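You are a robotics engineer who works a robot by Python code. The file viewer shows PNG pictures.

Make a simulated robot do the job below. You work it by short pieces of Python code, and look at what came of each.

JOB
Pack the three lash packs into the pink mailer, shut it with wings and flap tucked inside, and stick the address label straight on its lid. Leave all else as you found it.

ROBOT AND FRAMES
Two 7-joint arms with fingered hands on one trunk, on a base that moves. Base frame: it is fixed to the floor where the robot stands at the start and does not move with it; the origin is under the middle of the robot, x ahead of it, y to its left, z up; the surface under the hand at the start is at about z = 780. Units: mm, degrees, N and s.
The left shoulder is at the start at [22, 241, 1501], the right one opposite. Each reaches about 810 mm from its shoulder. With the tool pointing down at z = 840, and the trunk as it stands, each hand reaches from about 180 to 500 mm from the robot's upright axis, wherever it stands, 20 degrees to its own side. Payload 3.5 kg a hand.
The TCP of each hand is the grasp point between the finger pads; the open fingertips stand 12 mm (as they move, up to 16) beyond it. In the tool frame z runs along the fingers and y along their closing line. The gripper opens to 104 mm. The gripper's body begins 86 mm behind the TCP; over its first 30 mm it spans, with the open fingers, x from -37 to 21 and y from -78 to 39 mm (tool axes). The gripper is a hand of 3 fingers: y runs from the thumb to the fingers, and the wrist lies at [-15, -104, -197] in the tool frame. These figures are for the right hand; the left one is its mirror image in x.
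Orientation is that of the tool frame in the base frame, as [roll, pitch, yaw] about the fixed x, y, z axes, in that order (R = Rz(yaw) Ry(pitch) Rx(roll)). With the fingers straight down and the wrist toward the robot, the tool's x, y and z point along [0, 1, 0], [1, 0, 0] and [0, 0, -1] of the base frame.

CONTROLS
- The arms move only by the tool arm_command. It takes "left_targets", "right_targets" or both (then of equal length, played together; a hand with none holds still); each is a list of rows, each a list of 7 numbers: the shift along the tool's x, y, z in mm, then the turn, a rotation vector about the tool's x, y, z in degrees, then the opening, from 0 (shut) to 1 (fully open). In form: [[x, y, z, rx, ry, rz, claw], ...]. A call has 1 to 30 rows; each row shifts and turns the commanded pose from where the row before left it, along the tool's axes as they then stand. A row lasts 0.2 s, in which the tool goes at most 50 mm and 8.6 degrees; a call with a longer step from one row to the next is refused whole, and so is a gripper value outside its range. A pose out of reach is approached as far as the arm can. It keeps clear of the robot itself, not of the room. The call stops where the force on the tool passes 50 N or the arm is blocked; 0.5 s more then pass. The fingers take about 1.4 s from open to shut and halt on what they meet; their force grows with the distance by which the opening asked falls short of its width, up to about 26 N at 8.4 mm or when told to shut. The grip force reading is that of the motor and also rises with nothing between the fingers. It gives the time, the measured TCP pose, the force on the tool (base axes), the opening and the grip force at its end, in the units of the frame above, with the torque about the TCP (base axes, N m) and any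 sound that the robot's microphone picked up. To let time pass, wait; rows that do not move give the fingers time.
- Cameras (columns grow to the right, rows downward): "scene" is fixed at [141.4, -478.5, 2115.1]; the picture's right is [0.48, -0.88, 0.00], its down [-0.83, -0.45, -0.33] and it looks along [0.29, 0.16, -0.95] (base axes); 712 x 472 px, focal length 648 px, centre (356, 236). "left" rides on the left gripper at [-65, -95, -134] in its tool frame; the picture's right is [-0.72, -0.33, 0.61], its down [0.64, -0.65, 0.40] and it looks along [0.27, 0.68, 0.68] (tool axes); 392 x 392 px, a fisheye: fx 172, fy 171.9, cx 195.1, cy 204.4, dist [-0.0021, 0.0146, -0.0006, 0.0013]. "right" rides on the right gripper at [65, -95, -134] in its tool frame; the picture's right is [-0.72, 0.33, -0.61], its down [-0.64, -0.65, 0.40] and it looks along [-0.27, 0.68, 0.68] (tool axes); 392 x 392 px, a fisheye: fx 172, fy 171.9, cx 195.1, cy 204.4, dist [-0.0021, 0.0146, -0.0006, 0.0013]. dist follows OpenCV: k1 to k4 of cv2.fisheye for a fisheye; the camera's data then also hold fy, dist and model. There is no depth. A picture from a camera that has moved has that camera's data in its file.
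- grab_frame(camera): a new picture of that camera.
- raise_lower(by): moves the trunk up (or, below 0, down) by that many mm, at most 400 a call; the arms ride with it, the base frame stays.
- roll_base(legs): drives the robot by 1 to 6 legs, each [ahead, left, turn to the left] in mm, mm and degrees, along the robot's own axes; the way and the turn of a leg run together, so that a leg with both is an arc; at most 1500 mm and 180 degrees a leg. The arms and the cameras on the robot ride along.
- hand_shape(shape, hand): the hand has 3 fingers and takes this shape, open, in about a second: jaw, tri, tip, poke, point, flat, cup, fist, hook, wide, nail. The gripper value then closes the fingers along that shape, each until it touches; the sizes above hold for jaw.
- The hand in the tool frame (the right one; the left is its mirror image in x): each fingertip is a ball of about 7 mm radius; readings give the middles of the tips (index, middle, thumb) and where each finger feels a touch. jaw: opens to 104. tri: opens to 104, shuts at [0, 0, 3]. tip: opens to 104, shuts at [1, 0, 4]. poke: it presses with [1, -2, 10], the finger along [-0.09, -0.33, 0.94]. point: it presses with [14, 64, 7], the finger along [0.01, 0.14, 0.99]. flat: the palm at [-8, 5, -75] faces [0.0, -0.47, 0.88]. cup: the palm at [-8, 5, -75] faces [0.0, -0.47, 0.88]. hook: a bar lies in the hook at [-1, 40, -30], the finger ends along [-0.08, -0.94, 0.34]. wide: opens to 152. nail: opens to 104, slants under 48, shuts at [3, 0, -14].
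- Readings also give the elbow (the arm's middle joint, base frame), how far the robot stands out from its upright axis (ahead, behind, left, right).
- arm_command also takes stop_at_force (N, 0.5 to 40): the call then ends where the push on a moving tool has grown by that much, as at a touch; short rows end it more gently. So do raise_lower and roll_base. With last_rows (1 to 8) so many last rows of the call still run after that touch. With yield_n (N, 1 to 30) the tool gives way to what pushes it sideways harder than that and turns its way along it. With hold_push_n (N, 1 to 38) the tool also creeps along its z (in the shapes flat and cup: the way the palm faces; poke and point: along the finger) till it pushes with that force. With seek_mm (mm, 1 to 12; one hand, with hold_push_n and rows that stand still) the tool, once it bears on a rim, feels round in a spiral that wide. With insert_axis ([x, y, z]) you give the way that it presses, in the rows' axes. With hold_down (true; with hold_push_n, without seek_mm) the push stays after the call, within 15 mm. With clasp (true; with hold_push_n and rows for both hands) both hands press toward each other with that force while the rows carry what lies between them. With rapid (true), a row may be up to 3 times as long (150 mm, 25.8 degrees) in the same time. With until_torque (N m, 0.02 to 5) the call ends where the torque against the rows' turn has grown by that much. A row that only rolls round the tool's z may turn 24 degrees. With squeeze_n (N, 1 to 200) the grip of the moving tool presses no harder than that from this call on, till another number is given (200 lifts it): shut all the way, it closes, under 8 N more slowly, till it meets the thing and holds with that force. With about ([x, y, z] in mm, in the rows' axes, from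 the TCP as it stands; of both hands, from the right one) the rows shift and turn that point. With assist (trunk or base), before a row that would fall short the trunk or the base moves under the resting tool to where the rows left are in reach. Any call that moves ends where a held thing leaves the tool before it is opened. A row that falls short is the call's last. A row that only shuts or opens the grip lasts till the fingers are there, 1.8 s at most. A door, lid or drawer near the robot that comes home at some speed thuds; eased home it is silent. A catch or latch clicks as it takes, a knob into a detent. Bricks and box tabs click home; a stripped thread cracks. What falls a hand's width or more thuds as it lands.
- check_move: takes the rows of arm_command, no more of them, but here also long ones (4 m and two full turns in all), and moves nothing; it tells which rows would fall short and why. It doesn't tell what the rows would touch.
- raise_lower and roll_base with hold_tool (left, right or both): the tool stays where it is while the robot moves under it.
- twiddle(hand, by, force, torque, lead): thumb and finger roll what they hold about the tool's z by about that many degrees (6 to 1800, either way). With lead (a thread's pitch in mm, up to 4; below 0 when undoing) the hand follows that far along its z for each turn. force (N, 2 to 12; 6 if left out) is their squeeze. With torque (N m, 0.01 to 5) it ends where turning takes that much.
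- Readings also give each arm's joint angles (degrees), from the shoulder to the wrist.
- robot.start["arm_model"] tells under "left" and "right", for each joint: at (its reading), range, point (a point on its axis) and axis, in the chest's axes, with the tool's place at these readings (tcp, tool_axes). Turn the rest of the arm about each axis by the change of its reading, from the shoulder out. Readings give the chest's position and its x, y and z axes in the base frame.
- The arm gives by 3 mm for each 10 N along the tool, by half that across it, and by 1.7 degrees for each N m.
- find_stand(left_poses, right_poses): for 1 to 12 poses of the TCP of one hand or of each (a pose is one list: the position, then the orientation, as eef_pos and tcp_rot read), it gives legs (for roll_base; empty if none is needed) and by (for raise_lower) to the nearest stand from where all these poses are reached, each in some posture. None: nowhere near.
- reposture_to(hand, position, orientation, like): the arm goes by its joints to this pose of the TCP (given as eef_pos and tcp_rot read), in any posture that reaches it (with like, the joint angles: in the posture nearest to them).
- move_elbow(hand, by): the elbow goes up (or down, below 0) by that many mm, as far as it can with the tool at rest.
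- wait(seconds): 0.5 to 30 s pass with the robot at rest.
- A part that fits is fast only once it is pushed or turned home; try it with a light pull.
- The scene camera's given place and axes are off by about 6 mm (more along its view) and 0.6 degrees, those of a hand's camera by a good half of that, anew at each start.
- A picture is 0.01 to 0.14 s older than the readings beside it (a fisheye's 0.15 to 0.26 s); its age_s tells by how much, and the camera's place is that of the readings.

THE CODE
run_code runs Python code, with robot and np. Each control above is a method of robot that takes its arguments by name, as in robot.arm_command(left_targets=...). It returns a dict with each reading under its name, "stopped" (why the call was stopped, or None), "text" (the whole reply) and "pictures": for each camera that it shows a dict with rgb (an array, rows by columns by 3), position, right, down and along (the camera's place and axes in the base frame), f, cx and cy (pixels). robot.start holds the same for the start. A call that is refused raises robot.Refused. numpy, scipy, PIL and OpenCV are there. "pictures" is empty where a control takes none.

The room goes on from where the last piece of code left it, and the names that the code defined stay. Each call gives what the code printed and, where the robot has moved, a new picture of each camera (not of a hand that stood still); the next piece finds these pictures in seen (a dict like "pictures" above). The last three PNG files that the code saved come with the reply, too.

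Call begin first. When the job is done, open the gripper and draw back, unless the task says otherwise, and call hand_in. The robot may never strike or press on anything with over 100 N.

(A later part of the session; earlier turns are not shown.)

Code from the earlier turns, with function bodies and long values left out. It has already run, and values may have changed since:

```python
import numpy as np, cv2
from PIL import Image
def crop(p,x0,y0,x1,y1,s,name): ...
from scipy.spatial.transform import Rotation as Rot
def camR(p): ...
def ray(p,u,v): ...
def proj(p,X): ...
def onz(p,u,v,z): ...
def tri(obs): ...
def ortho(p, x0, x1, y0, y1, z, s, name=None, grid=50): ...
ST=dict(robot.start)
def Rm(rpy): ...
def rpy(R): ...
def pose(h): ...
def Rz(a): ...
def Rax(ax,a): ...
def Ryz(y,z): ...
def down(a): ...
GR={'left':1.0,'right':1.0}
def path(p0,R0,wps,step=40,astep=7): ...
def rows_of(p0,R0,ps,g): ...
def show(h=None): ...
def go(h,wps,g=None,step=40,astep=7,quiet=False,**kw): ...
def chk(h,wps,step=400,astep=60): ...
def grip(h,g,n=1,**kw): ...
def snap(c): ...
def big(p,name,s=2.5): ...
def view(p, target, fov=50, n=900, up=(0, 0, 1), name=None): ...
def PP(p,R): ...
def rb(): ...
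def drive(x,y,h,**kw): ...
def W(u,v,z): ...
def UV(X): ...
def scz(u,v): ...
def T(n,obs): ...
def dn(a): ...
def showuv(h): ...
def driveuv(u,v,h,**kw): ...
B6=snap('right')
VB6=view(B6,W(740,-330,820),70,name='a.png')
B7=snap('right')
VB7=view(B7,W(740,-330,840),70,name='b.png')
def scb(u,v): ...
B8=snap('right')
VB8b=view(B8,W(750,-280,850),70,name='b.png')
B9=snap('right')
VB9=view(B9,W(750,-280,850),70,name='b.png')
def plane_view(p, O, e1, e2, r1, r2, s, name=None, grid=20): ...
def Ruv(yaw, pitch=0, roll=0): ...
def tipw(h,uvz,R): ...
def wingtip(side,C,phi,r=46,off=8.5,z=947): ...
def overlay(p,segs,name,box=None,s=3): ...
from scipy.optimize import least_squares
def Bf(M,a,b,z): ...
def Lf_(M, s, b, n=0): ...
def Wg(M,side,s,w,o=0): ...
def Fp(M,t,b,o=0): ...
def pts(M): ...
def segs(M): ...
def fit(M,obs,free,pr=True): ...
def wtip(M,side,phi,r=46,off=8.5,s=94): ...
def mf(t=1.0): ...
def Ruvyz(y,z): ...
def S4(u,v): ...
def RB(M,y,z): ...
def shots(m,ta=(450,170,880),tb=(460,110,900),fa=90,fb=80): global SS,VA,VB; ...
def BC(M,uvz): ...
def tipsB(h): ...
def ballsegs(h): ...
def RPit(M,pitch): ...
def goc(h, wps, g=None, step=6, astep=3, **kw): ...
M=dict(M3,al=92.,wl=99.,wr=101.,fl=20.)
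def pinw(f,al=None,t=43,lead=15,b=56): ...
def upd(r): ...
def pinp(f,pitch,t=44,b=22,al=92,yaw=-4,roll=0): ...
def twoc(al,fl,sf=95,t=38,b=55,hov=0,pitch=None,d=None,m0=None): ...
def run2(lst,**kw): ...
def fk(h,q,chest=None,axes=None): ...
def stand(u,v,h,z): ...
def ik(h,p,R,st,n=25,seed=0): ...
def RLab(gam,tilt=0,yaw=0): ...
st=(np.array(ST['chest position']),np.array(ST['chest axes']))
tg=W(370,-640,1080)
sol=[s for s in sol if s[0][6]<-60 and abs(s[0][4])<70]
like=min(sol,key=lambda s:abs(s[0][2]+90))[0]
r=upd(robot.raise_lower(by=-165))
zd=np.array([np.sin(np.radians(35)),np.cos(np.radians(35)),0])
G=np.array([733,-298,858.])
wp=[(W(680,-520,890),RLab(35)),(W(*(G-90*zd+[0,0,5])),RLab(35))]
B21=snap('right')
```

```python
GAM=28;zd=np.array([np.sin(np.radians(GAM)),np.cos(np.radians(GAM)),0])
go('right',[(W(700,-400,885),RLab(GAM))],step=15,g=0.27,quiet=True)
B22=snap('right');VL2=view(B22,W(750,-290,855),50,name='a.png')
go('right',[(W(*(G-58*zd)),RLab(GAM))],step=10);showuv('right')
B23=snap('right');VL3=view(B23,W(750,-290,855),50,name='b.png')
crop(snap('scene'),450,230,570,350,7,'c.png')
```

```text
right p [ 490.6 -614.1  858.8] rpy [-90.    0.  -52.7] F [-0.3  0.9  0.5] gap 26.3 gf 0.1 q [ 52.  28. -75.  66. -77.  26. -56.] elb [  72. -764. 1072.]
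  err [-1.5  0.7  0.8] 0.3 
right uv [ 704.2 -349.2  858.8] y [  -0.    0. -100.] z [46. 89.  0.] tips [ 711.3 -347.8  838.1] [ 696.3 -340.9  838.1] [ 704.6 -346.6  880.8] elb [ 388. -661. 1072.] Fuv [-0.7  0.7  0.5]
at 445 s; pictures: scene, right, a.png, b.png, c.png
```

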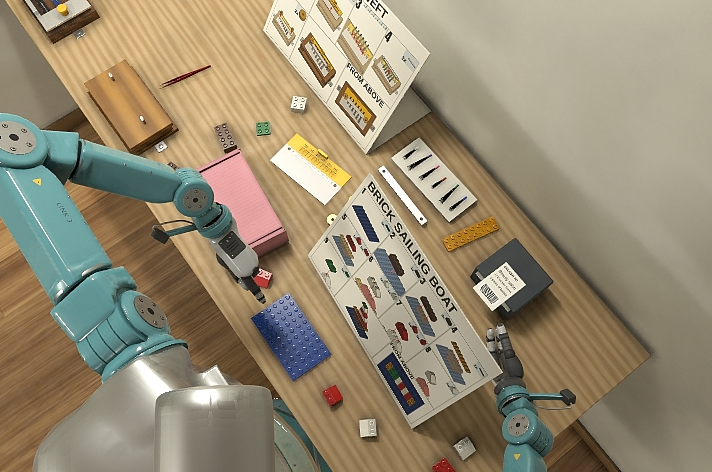

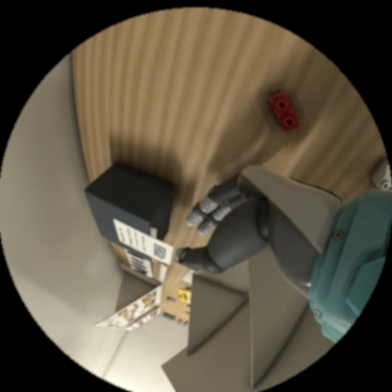

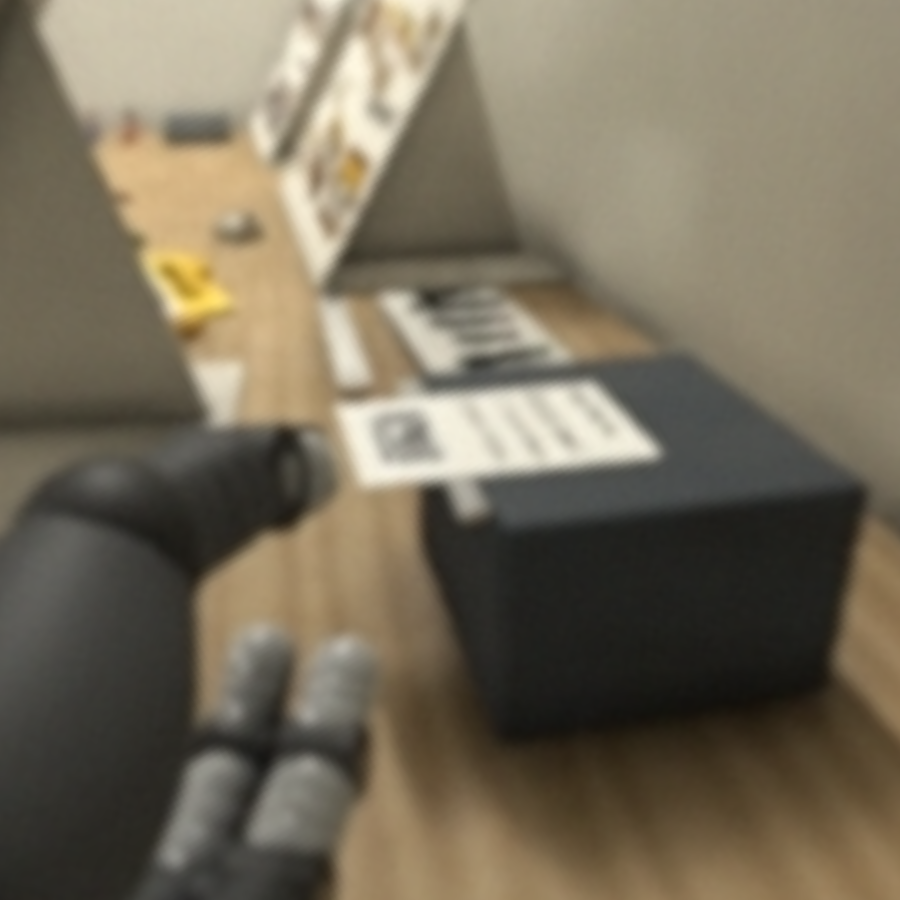

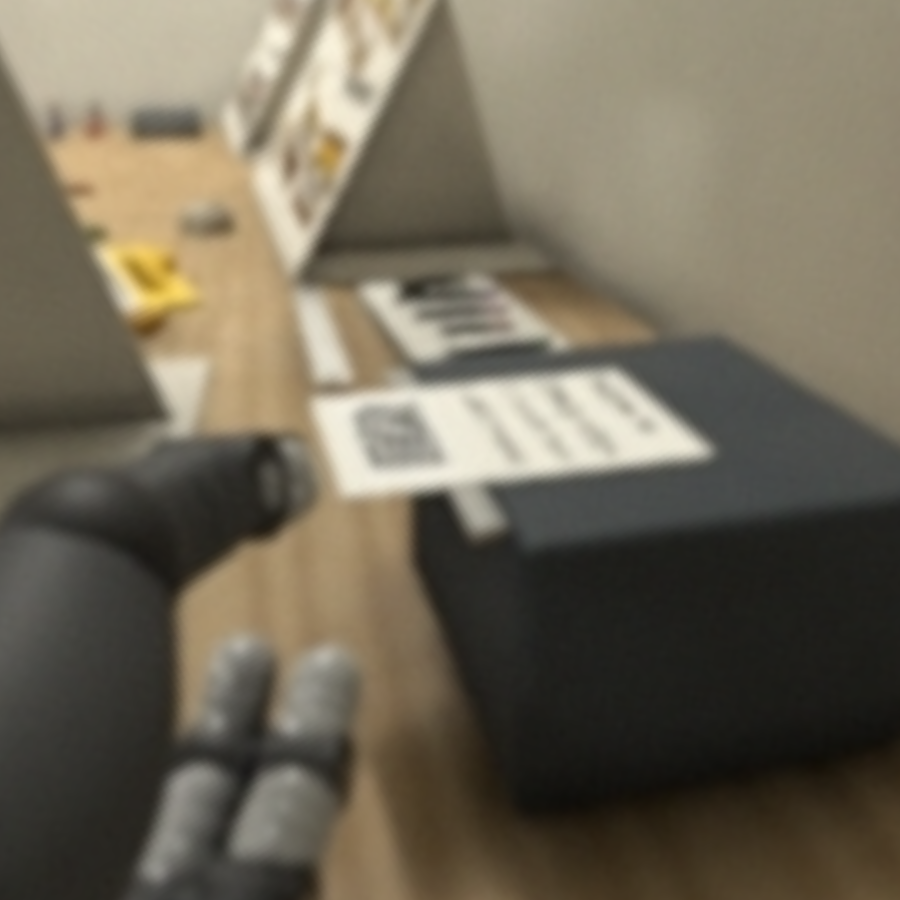

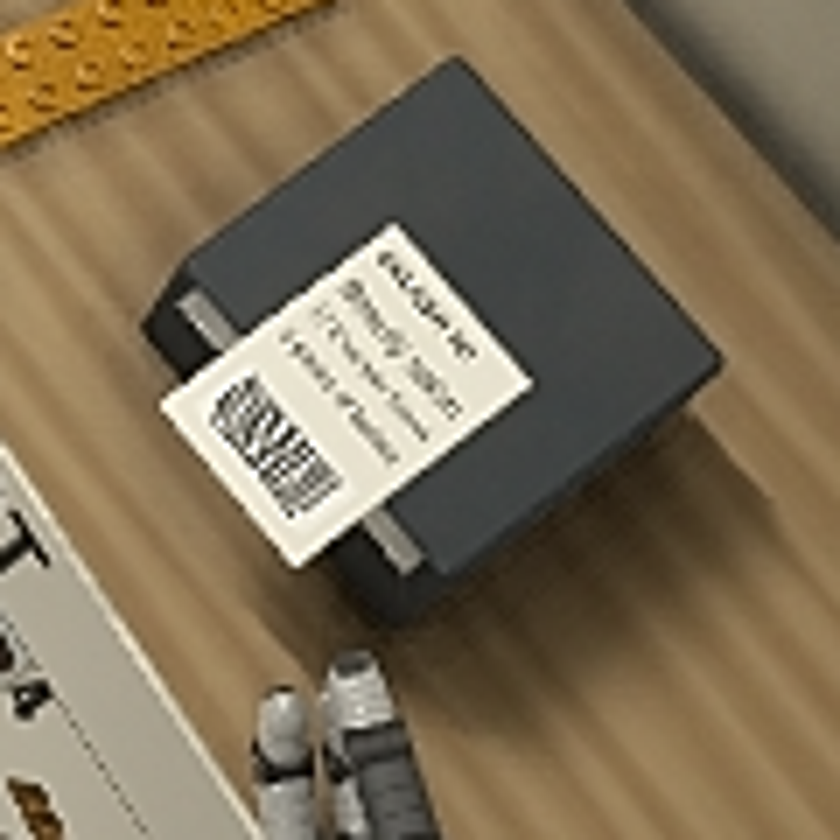

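```python
def corr(V,raw,x):
    # apply mount error x (3 shift, 3 rotvec deg; raw camera axes) to a virtual view V
    C=camR(raw).T;dR=C@Rot.from_rotvec(np.radians(x[3:6])).as_matrix()@C.T
    q=dict(V);q['position']=V['position']+C@x[:3]
    for k in ('right','down','along'): q[k]=dR@V[k]
    return q
OB=[(VB6,B6,dict(NL=(360,382),NR=(409,423),FR=(487,357),FL=(433,320),dR=(547,347),dL=(447,282))),
(VB7,B7,dict(NL=(370,378),NR=(412,429),FR=(517,383),FL=(471,343),dR=(590,386),dL=(500,316))),
(VB8b,B8,dict(NL=(327,418),NR=(437,523),FR=(655,407),FL=(529,338),dR=(806,402),dL=(566,290),bar=(556,532))),
(VB9,B9,dict(NL=(298,415),NR=(427,518),FR=(693,413),FL=(546,357),dR=(882,413),dL=(585,323),bar=(581,536))),
(VL2,B22,dict(NL=(334,405),NR=(363,487),FR=(662,457),FL=(591,380),dR=(865,488),dL=(686,353),bar=(460,520))),
(VL3,B23,dict(NL=(311,398),NR=(342,497),FR=(714,455),FL=(619,369),dL=(717,336),bar=(470,538)))]
p,R=pose('right');tipsW=[p+R@np.array(t) for t in ST['right_fingertips']]
print([proj(VL3,t) for t in tipsW])
names=['NL','NR','FR','FL','dR','dL','bar']
X0=np.array([tri([(V,*d[n]) for V,raw,d in OB if n in d])[0] for n in names])
print(np.array([UV(x) for x in X0]))
def res(x):
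    out=list(x[:3]/3*0.6)+list(x[3:6]/0.35*0.6);X=x[6:].reshape(-1,3)
    for V,raw,d in OB:
        q=corr(V,raw,x)
        for n,uv in d.items():
            dr=ray(q,*uv);e=X[names.index(n)]-q['position'];out+=list((e-dr*(e@dr))*200/np.linalg.norm(e))
    q=corr(VL3,B23,x)
    for t,uv in zip(tipsW[:2],[(328,680),(243,665)]):
        dr=ray(q,*uv);e=t-q['position'];out+=list((e-dr*(e@dr))*0.7)
    return np.array(out)
s=least_squares(res,np.r_[np.zeros(6),X0.ravel()]);XR=s.x[:6];print('mount',np.round(XR,2).tolist(),'rms',np.sqrt(np.mean(s.fun**2)))
LBL={n:UV(x) for n,x in zip(names,s.x[6:].reshape(-1,3))}
for n in names: print(n,LBL[n])
```

```text
[array([323.8, 675.5]), array([241.1, 665.3]), array([269.7, 473.5])]
[[ 721.  -249.2  856.4]
 [ 722.  -308.1  854.1]
 [ 810.4 -309.4  856.5]
 [ 810.8 -248.3  856.6]
 [ 855.  -338.6  855.7]
 [ 854.9 -225.1  855.9]
 [ 744.  -332.8  855.4]]
mount [-1.77, -0.03, -3.67, -0.06, 0.48, -0.09] rms 0.493577824654938
NL [ 719.5 -248.6  857.4]
NR [ 721.  -308.   855.1]
FR [ 811.3 -308.1  856.7]
FL [ 810.9 -247.6  857.3]
dR [ 857.9 -337.3  855.7]
dL [ 855.8 -223.6  856.7]
bar [ 744.9 -329.1  853.5]
at 445 s; pictures: none, as the robot has not moved
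```

```python
G=np.array([729.5,-297,854.])
go('right',[(W(*(G-25*zd)),RLab(GAM))],step=8,quiet=True)
go('right',[(W(*G),RLab(GAM))],step=3,stop_at_force=2.5);showuv('right');print(ST.get('right_touch'))
def rview(tg,fov,up=(0,0,1)):
    raw=snap('right');return corr(view(raw,W(*tg),fov,up=up),raw,XR)
lab=[LBL[n] for n in ('NL','NR','FR','FL')]
VL4=rview((750,-290,855),50);overlay(VL4,list(zip(lab,lab[1:]+lab[:1]))+ballsegs('right'),'a.png',s=1)
crop(snap('scene'),450,230,570,350,7,'c.png')
```

```text
right p [ 534.8 -577.7  853.1] rpy [-90.1   0.2 -53.3] F [ 0.   0.4 -0.3] gap 26.3 gf 0.0 q [ 54.  16. -75.  52. -77.  26. -59.] elb [ 116. -718. 1073.]
  err [-0.8 -0.2 -0.9] 0.4 
right uv [ 728.8 -297.6  853.1] y [  -0.    0. -100.] z [47. 88. -0.] tips [ 736.  -296.2  832.4] [ 721.  -289.2  832.4] [ 729.4 -295.   875.1] elb [ 409. -602. 1073.] Fuv [-0.2  0.4 -0.3]
None
at 449 s; pictures: scene, right, a.png, c.png
```

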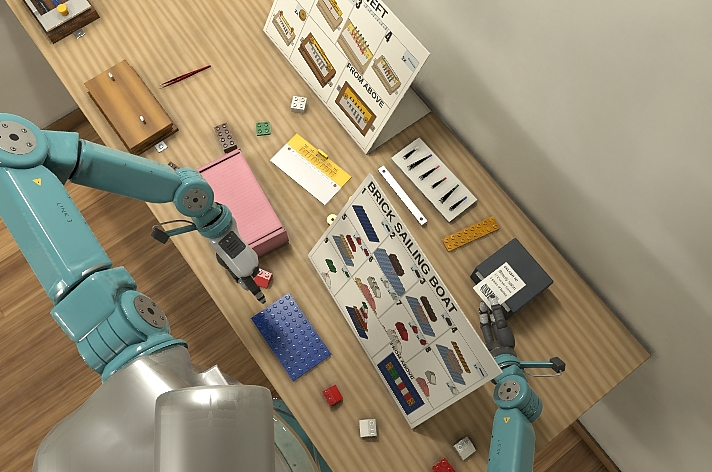

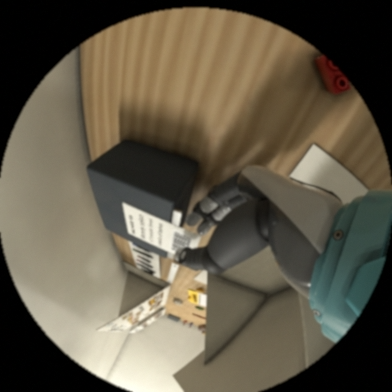

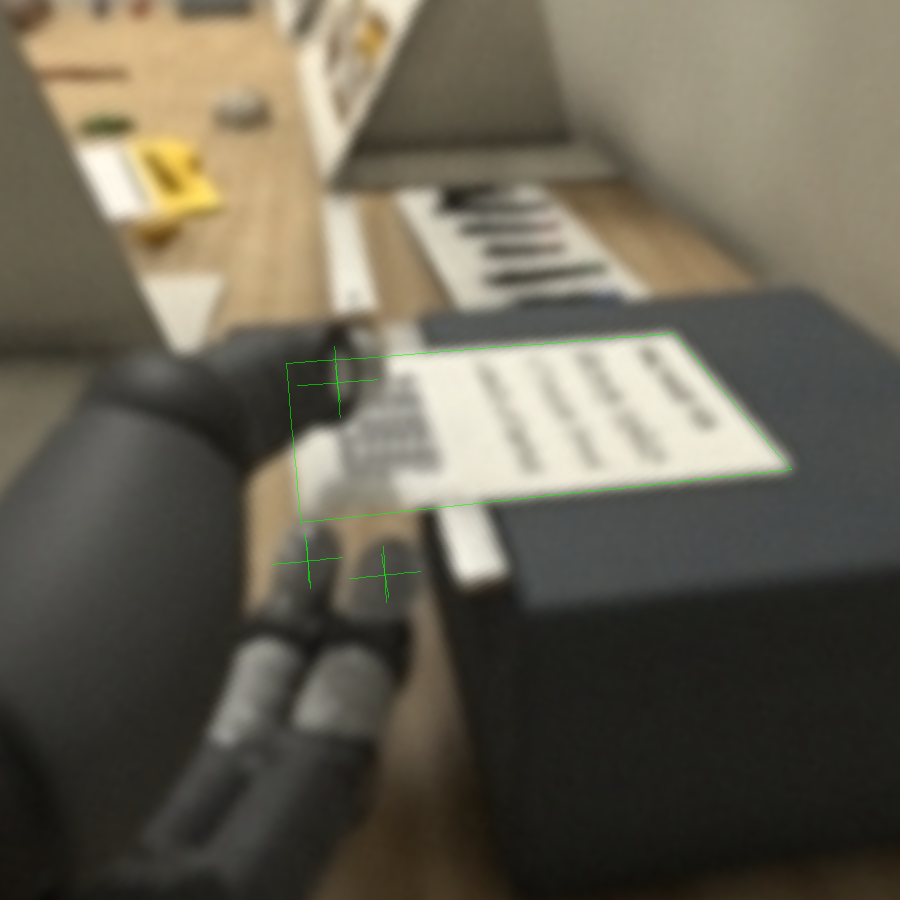

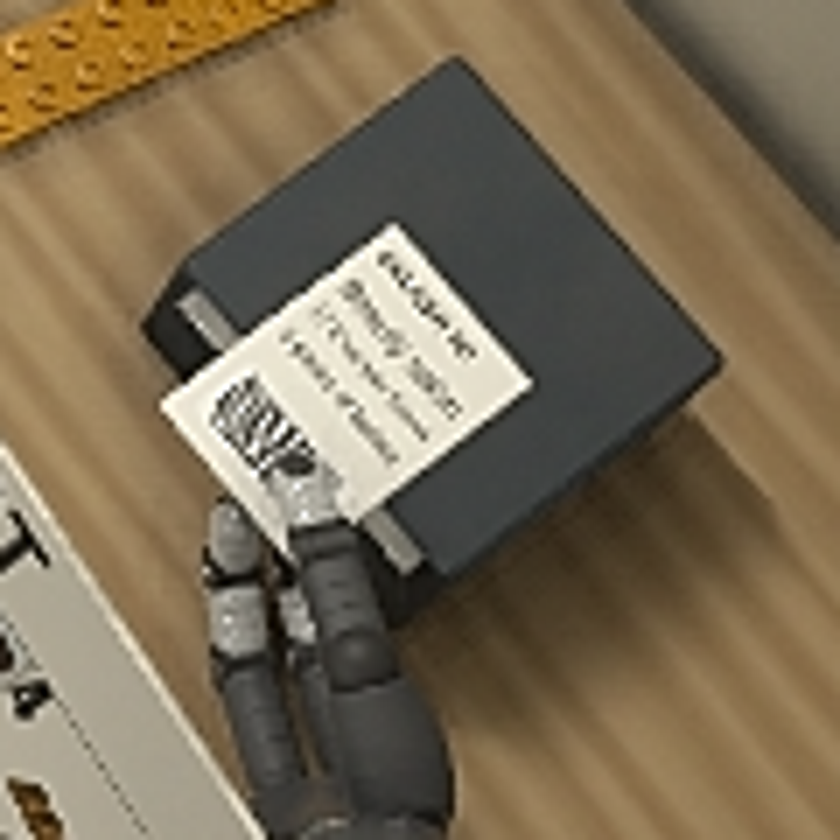

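```python
d=pose('right')[1].T@W(2.2,0,0.3)
r=upd(robot.arm_command(right_targets=[[float(x) for x in d]+[0,0,0,GR['right']]]));showuv('right')
grip('right',0,n=3,squeeze_n=10);showuv('right');print(ST['right_fingertips'],ST.get('right_touch'));mf(0.6)
VL5=rview((750,-290,855),50);overlay(VL5,list(zip(lab,lab[1:]+lab[:1]))+ballsegs('right'),'a.png',s=1)
crop(snap('scene'),450,230,570,350,7,'c.png')
```

```text
right uv [ 731.6 -296.6  853.7] y [  -0.    0. -100.] z [47. 88.  0.] tips [ 738.8 -295.2  833. ] [ 723.8 -288.2  833. ] [ 732.1 -294.   875.7] elb [ 408. -598. 1073.] Fuv [-0.4  0.6 -1.3]
right p [ 538.  -578.2  853.7] rpy [-90.1   0.2 -53.2] F [ 1.3  0.7 -0.3] gap 0.0 gf 6.9 q [ 54.  15. -74.  52. -76.  27. -59.] elb [ 118. -714. 1073.]
right uv [ 732.  -296.7  853.7] y [  -0.    0. -100.] z [47. 88. -0.] tips [ 737.8 -295.2  850.8] [ 724.2 -288.4  849.5] [ 733.6 -293.8  860.9] elb [ 408. -598. 1073.] Fuv [ 0.9  1.2 -0.3]
[[4.5, 2.9, 4.1], [-10.7, 4.2, 3.6], [0.1, -7.2, 3.3]] [[4.6, -1.9, 4.1], [-11.5, -2.0, 3.1], [-0.5, -1.9, 3.0]]
meanF L [-0.  -0.1  0.1] R [0.5 1.4 0.1] touch None [[7.5, -2.3, 4.2], [-10.6, -1.6, 3.3], [0.1, -2.6, 2.6]]
at 452 s; pictures: scene, right, a.png, c.png
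```

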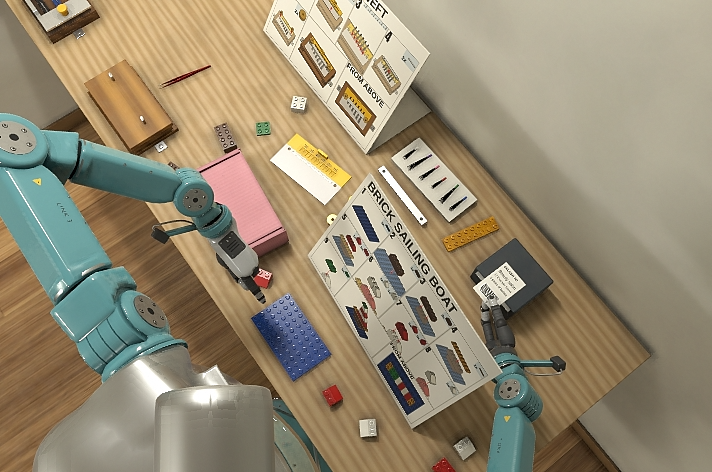

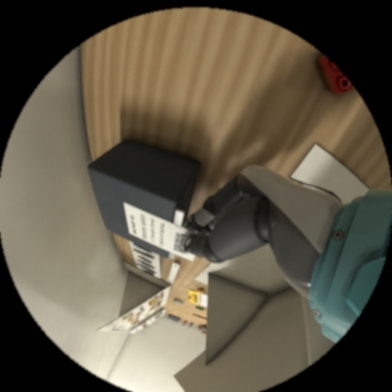

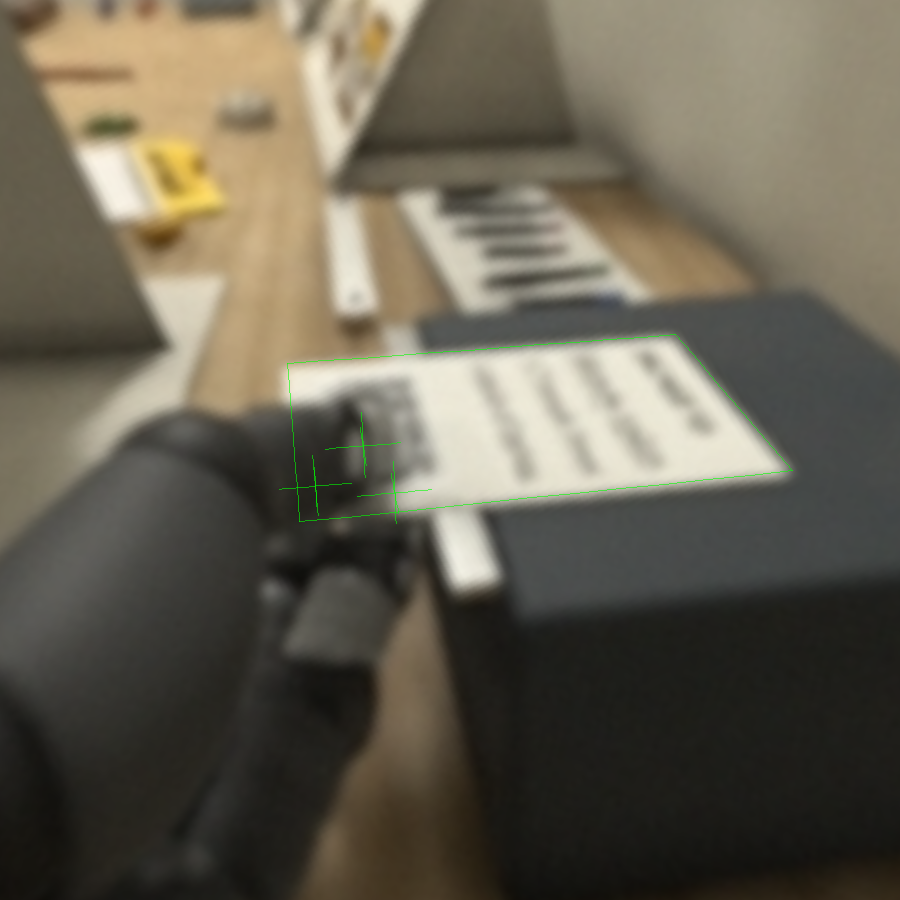

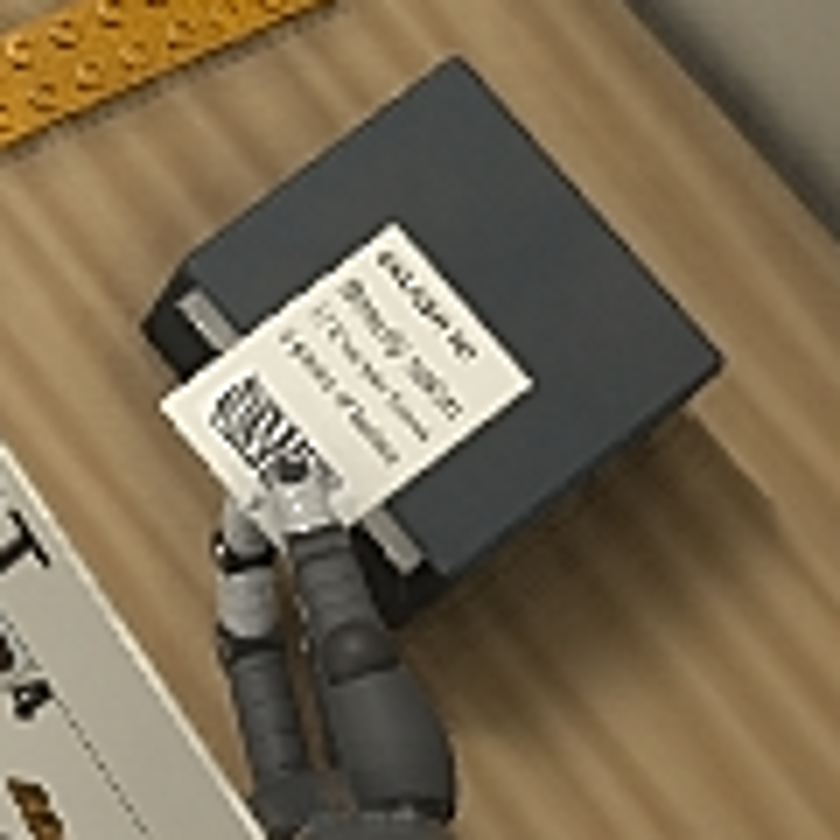

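```python
print(M)
showuv('right'); showuv('left')
```

```text
{'u': 494.5, 'v': 185.5, 'yaw': -5.8, 'D': 137.5, 'Wd': 217.0, 'H': 73.5224437610632, 'L': 133.51361253867717, 'hw': 95.0, 'al': 93.0, 'wl': 99.0, 'wr': 101.0, 'fl': 66.0, 'ww': 61.0, 'Lf': 64.0, 's1': 105.15849111317124, 's0': 61.73205263207119}
right uv [ 731.7 -296.3  853.6] y [  -0.    0. -100.] z [47. 88. -0.] tips [ 738.7 -295.2  851. ] [ 723.9 -288.1  849.4] [ 733.4 -293.5  860.8] elb [ 408. -598. 1073.] Fuv [ 0.3  0.6 -0.2]
left uv [362.1  23.1 927.5] y [ 18. -98.  -0.] z [  -0.   -0. -100.] tips [359.9 -40.8 927.7] [370.6  32.2 985.3] [349.2  -9.5 954.4] elb [ 174.  233. 1305.] Fuv [-0.  -0.1 -0.2]
at 452 s; pictures: none, as the robot has not moved
```

```python
V0=rview((760,-285,855),60);Image.fromarray(V0['rgb']).save('a.png')
S0=snap('scene');big(S0,'b.png') if False else crop(S0,0,0,712,472,1.8,'b.png')
print(proj(S0,W(765,-280,856)))
c=proj(S0,W(785,-280,856));crop(S0,int(c[0]-60),int(c[1]-60),int(c[0]+60),int(c[1]+60),7,'c.png')
print({k:v for k,v in ST.items() if 'right' in k})
```

```text
[502.6 283.4]
{'right_eef_pos': [537.9, -577.8, 853.6], 'right_tcp_rot': [-90.1, 0.2, -53.2], 'right_wrist_force': [0.5, 0.4, -0.2], 'right_wrist_torque': [0.02, 0.02, 0.0], 'right_finger_gap': 0.0, 'right_grip_force': 7.5, 'right_shape': 'jaw', 'right_fingertips': [[5.7, 2.6, 4.3], [-10.7, 4.2, 3.6], [0.1, -7.2, 3.3]], 'right_joint angles': [54.4, 15.2, -74.2, 51.7, -76.4, 26.8, -59.3], 'right_elbow': [117.5, -714.3, 1073.4], "right joints allow a turn about the tool's z of": [20.0, -10.0], 'right_mean force': [1.01, 1.1, 0.05], 'right hand out of reach, approached as far as the arm can': "row 1 (row 1: the arm would meet the robot's body; short by 11.0 mm and 0.0 degrees)", 'right_touch': [[7.5, -2.3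, 4.2], [-10.6, -1.6, 3.3], [0.1, -2.6, 2.6]], 'stopped in row 6 (right hand)': "the force on the tool changed by as much as was asked; the commanded pose now lies on the row's line, as far along as the tool got", 'stopped in row 10 (right hand)': "the force on the tool changed by as much as was asked; the commanded pose now lies on the row's line, as far along as the tool got", 'right_still pressing with': 12}
at 452 s; pictures: a.png, b.png, c.png
```

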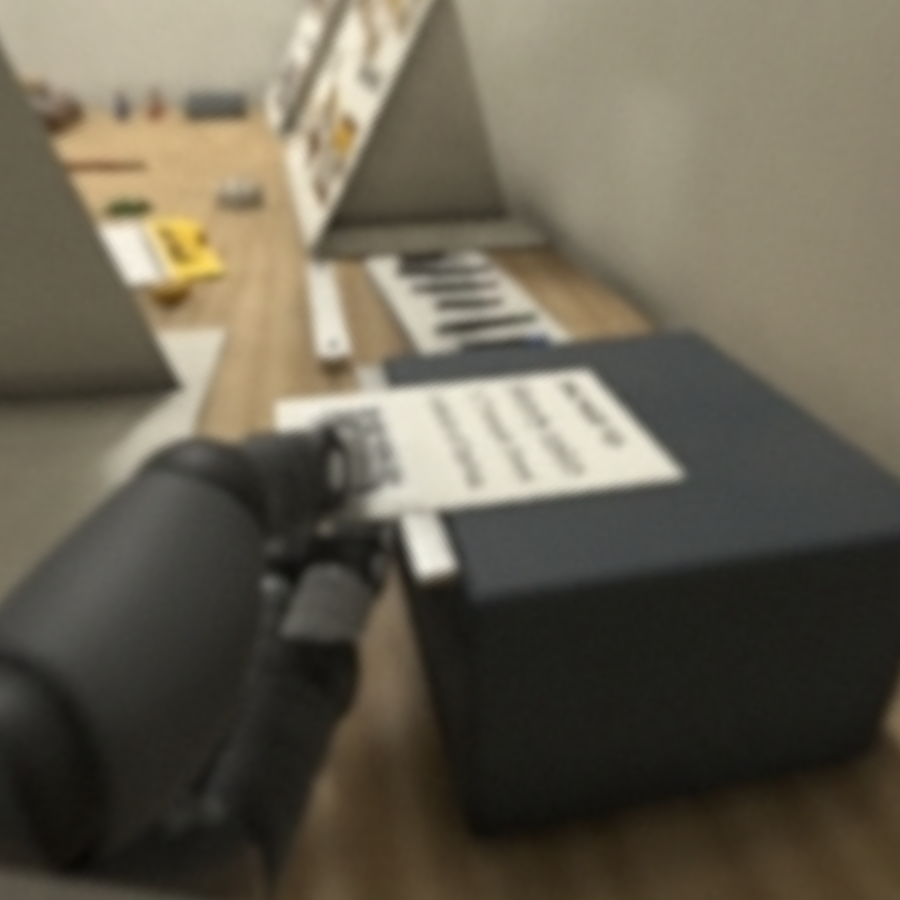

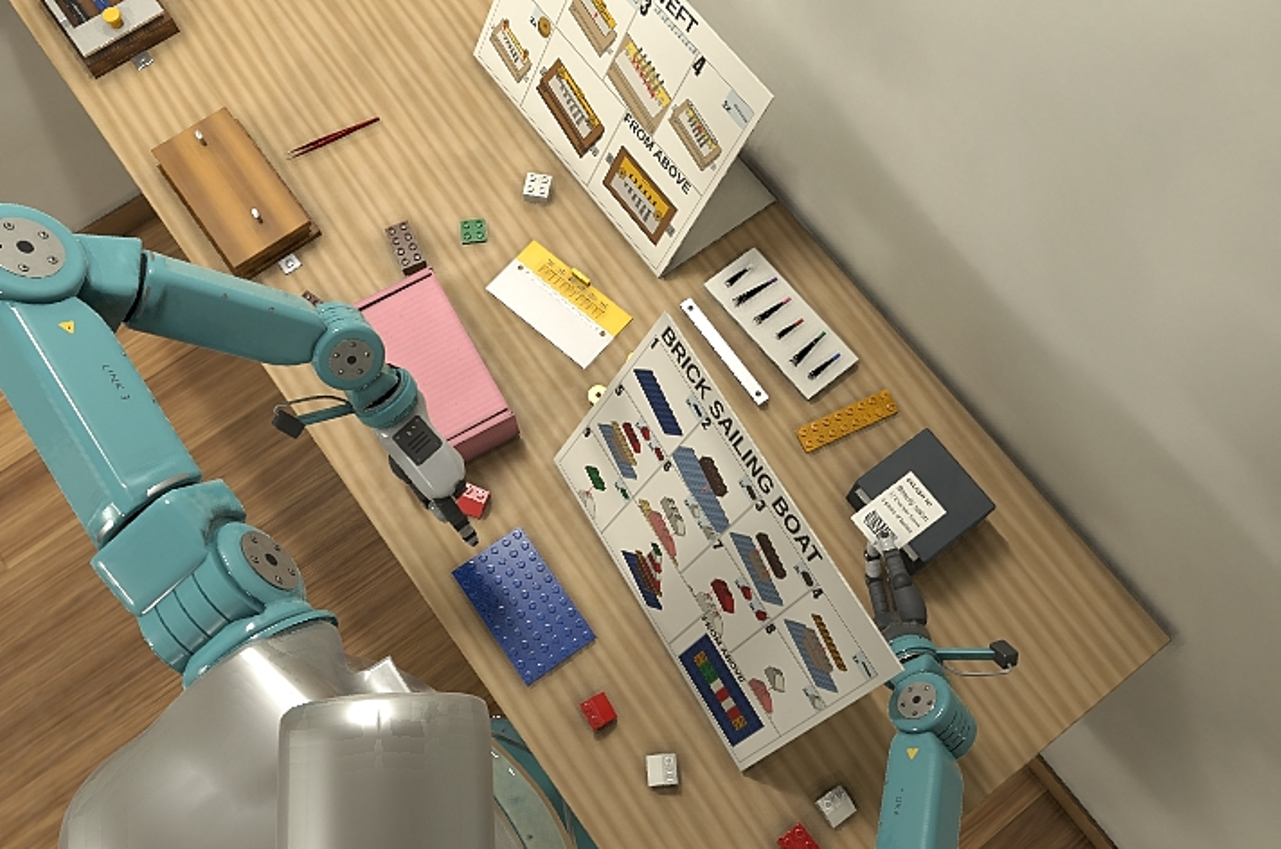

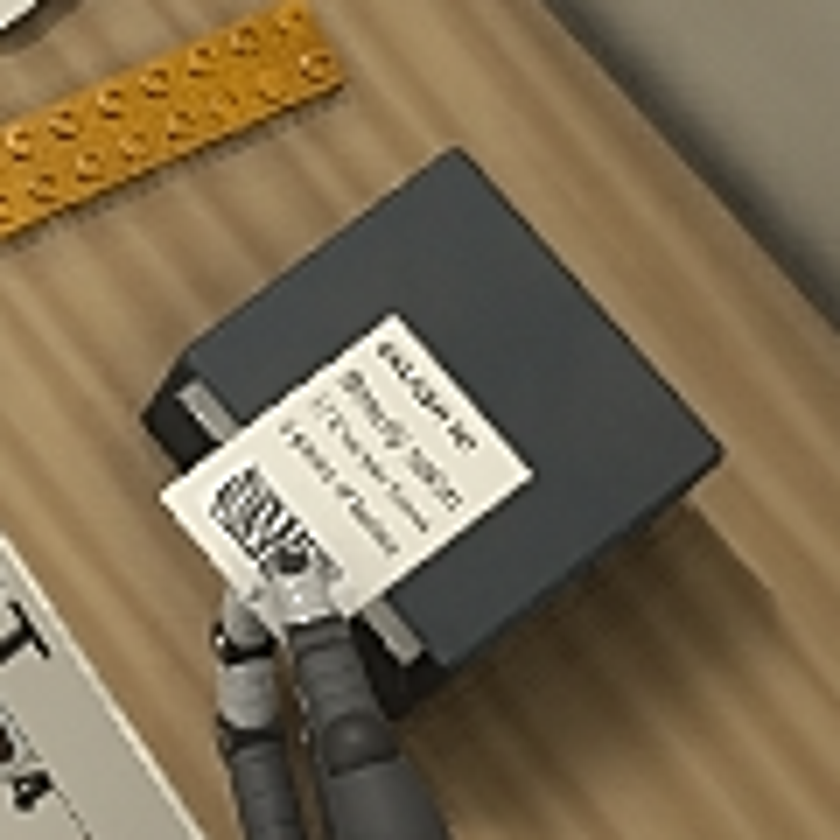

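```python
r=mf(0.6)
p,R=pose('right');q=UV(p)
r=go('right',[(W(q[0]-1,q[1],q[2]+6),None)],step=1.5,stop_at_force=4)
r=mf(0.6);showuv('right')
V1=rview((760,-285,855),60);Image.fromarray(V1['rgb']).save('a.png')
S1=snap('scene');crop(S1,442,223,562,343,7,'c.png')
```

```text
meanF L [ 0.3 -0.3  0.3] R [0.1 1.3 0.2] touch None [[7.2, -2.0, 3.5], [-11.1, -2.1, 2.7], [0.3, -2.4, 3.0]]
STOPPED stopped in row 5 (right hand): the force on the tool changed by as much as was asked; the commanded pose now lies on the row's line, as far along as the tool got
right p [ 534.3 -579.1  858.8] rpy [-90.2   0.2 -53.3] F [-1.5  1.3 -2.8] gap 0.0 gf 9.9 q [ 55.  16. -75.  54. -78.  26. -57.] elb [ 111. -720. 1074.]
  err [-2.7 -1.7 -0.8] 0.1 
meanF L [-0.   0.4 -0. ] R [-2.4  0.1 -2.8] touch None [[10.1, 2.4, 7.4], [-10.8, -0.6, 2.6], [-0.3, -0.3, 3.8]]
right uv [ 729.3 -298.9  858.6] y [  -1.    0. -100.] z [47. 88. -0.] tips [ 738.6 -298.2  854.8] [ 721.5 -290.7  854.5] [ 730.3 -297.   865.8] elb [ 405. -606. 1074.] Fuv [-2.6 -0.2 -2.7]
at 455 s; pictures: scene, right, a.png, c.png
```

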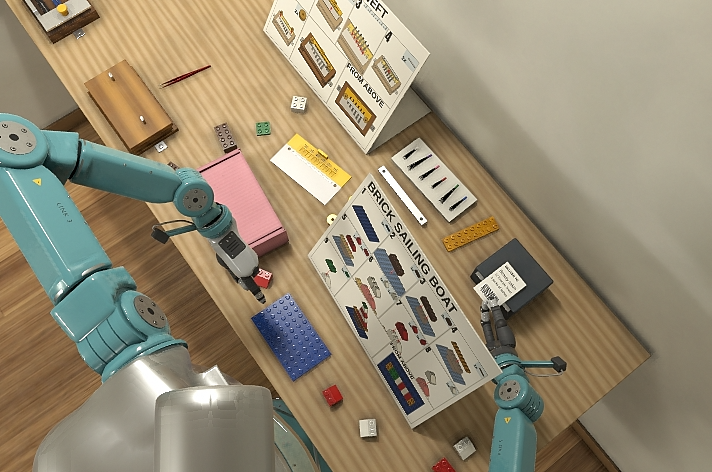

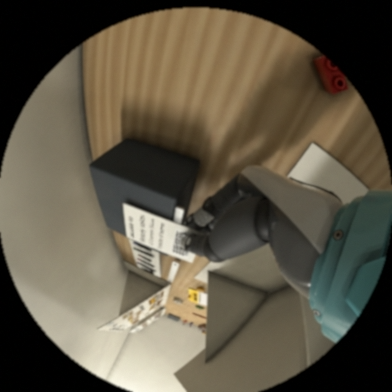

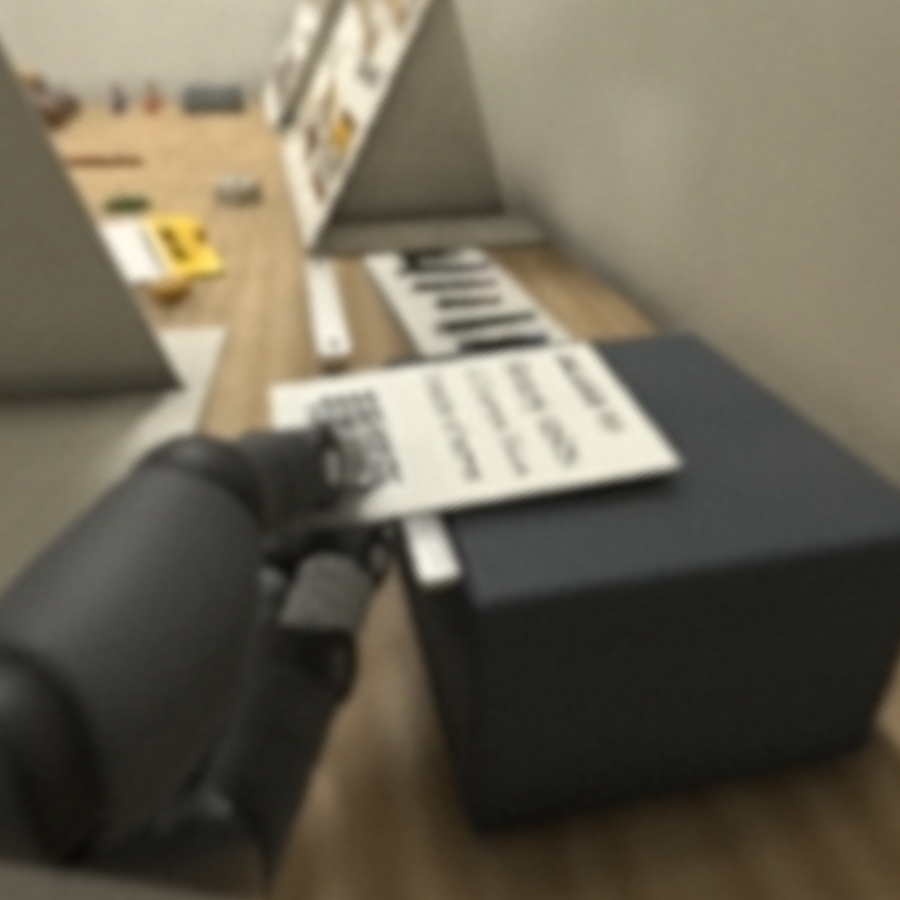

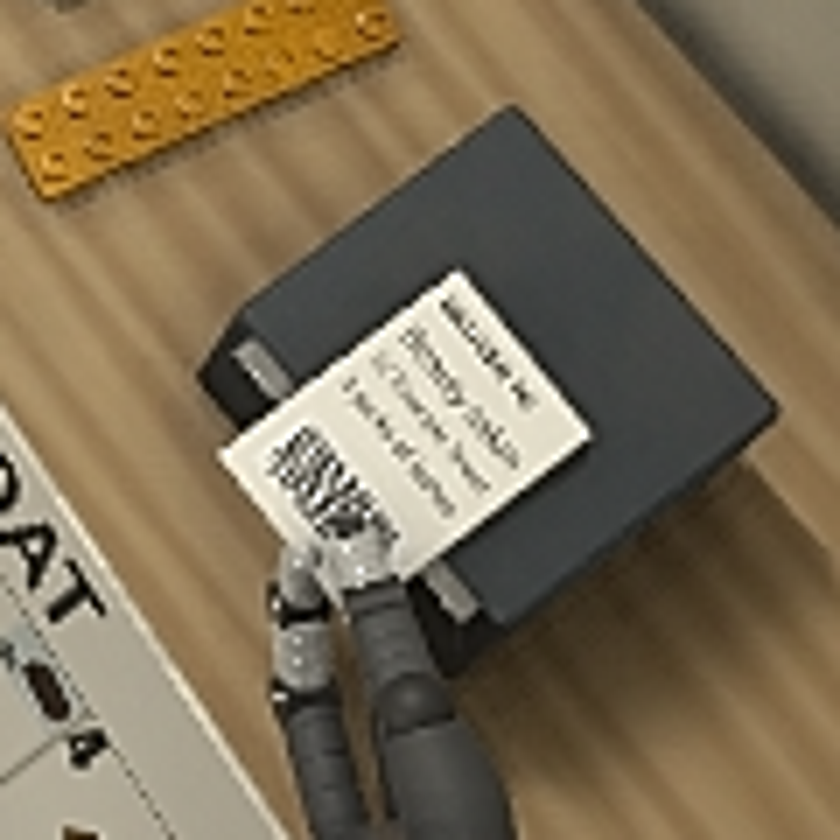

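```python
print(ST['right_fingertips'])
p,R=pose('right');q=UV(p)
r=go('right',[(W(q[0]-5,q[1]-1,q[2]),None)],step=1.5,stop_at_force=6)
r=mf(0.6);showuv('right');print(ST['right_fingertips'])
V1=rview((760,-285,855),60);Image.fromarray(V1['rgb']).save('a.png')
S1=snap('scene');crop(S1,442,223,562,343,7,'c.png')
```

```text
[[7.9, 3.7, 5.1], [-10.7, 4.2, 3.6], [0.0, -7.2, 2.2]]
right p [ 532.5 -576.   859. ] rpy [-90.    0.1 -53.3] F [-0.1 -0.7 -0.1] gap 0.0 gf 7.5 q [ 55.  17. -76.  56. -78.  25. -55.] elb [ 112. -723. 1075.]
  err [2.9 1.9 0.4] 0.4 
meanF L [-0.2 -0.3 -0.1] R [0.  0.2 0.3] touch None [[6.1, -2.3, 3.1], [-12.5, -1.1, 3.3], [0.6, -1.7, 3.2]]
right uv [ 726.  -298.2  858. ] y [  -0.    0. -100.] z [47. 88. -0.] tips [ 733.1 -297.2  855. ] [ 718.3 -290.   853.8] [ 727.9 -295.6  865.8] elb [ 406. -611. 1076.] Fuv [0.5 0.4 0. ]
[[5.8, 3.0, 4.2], [-10.7, 4.2, 3.6], [0.4, -7.8, 3.2]]
at 457 s; pictures: scene, right, a.png, c.png
```

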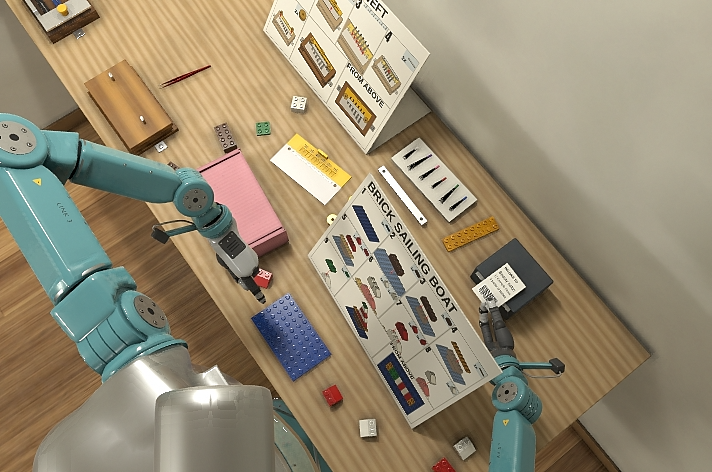

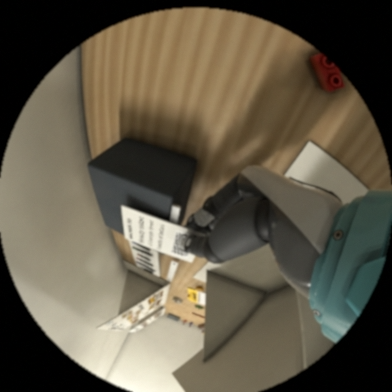

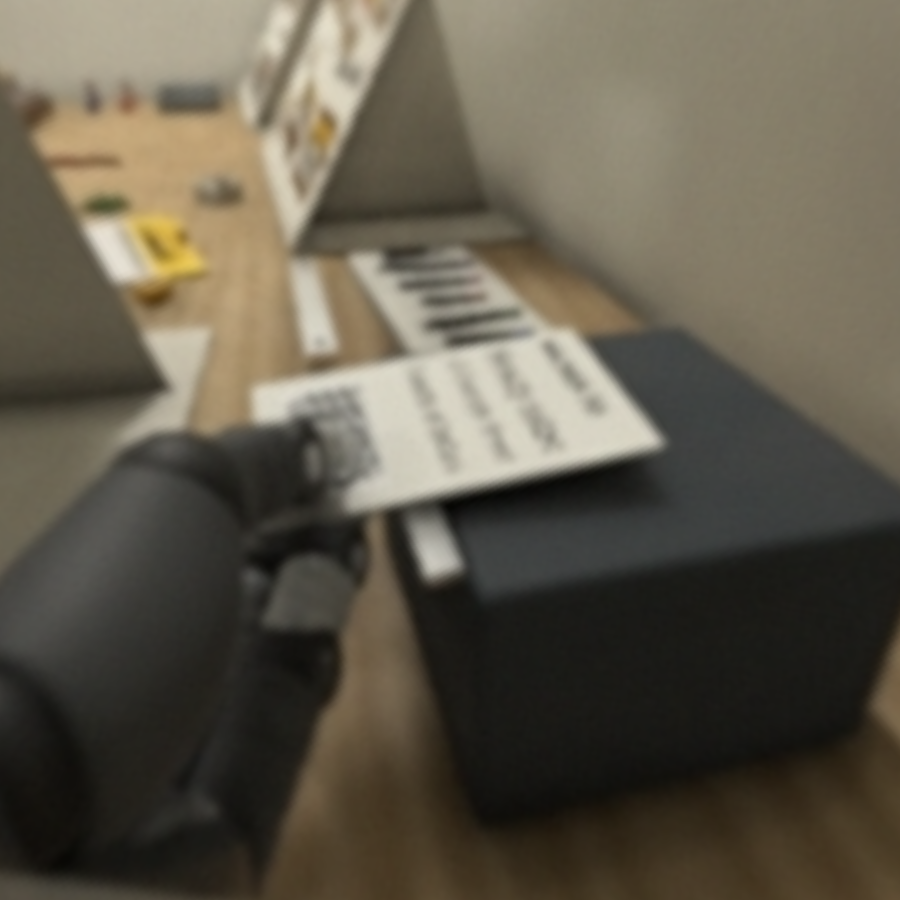

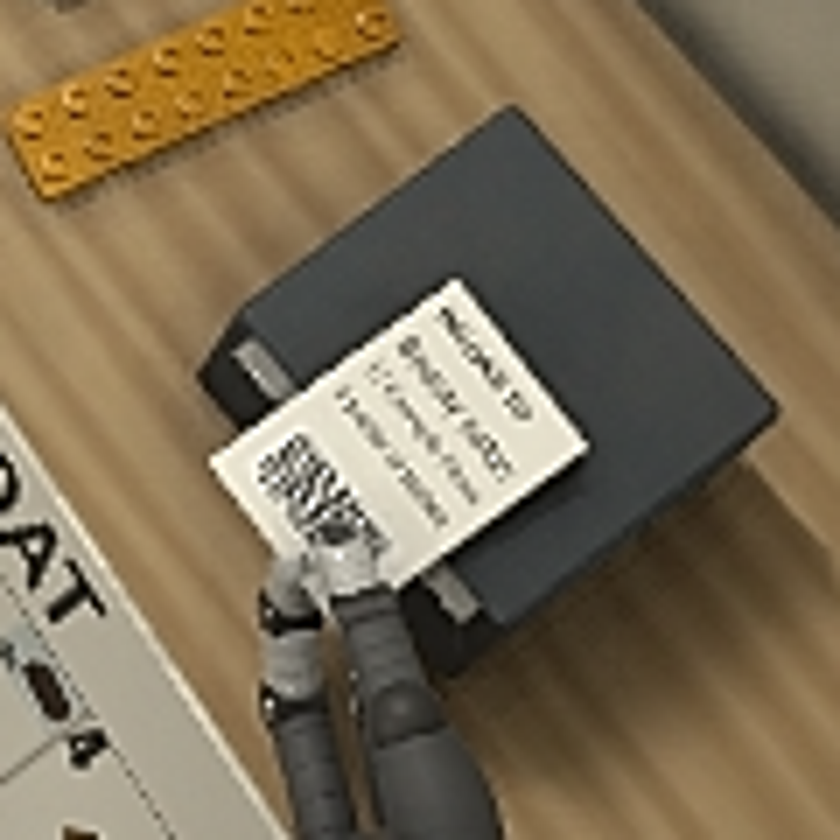

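```python
wps=[(W(722,-305,872),None),(W(703,-400,887),None),(W(685,-520,900),None)]
r=chk('right',wps)
```

```text
every row is in reach
right fingertips at the last pose, as now bent (base frame): [[408.0, -764.0, 897.0], [397.0, -751.0, 896.0], [404.0, -760.0, 908.0]]
at 457 s; pictures: scene
```

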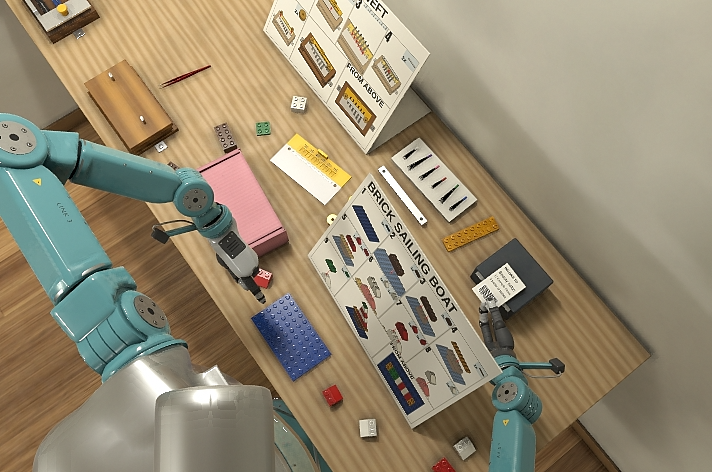

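```python
r=go('right',wps[:2],step=8,stop_at_force=5)
showuv('right')
LO=[]
def labshot(n='a.png',m='c.png'):
    p,R=pose('right');raw=snap('right');S=snap('scene')
    c=p+R@np.array([18,-4,32.])
    V=corr(view(raw,c,50,up=R@np.array([0,-1.,0])),raw,XR);Image.fromarray(V['rgb']).save(n)
    cc=proj(S,c);x0,y0=int(cc[0]-45),int(cc[1]-45);crop(S,x0,y0,x0+90,y0+90,10,m)
    LO.append(dict(p=p,R=R,V=V,S=S,x0=x0,y0=y0));print('crop',x0,y0)
labshot()
```

```text
right p [ 468.8 -660.4  886.2] rpy [-90.1   0.2 -53.1] F [0.4 0.4 0.1] gap 0.0 gf 7.1 q [ 53.  36. -73.  73. -75.  29. -56.] elb [  42. -796. 1093.]
  err [ 0.7 -0.8 -0.8] 0.1 
right uv [ 704.  -400.4  886.2] y [  -0.    0. -100.] z [47. 88. -0.] tips [ 711.1 -399.4  883.2] [ 696.2 -392.2  882. ] [ 705.9 -397.8  894. ] elb [ 374. -704. 1093.] Fuv [0.2 0.5 0.1]
crop 483 284
at 462 s; pictures: scene, right, a.png, c.png
```

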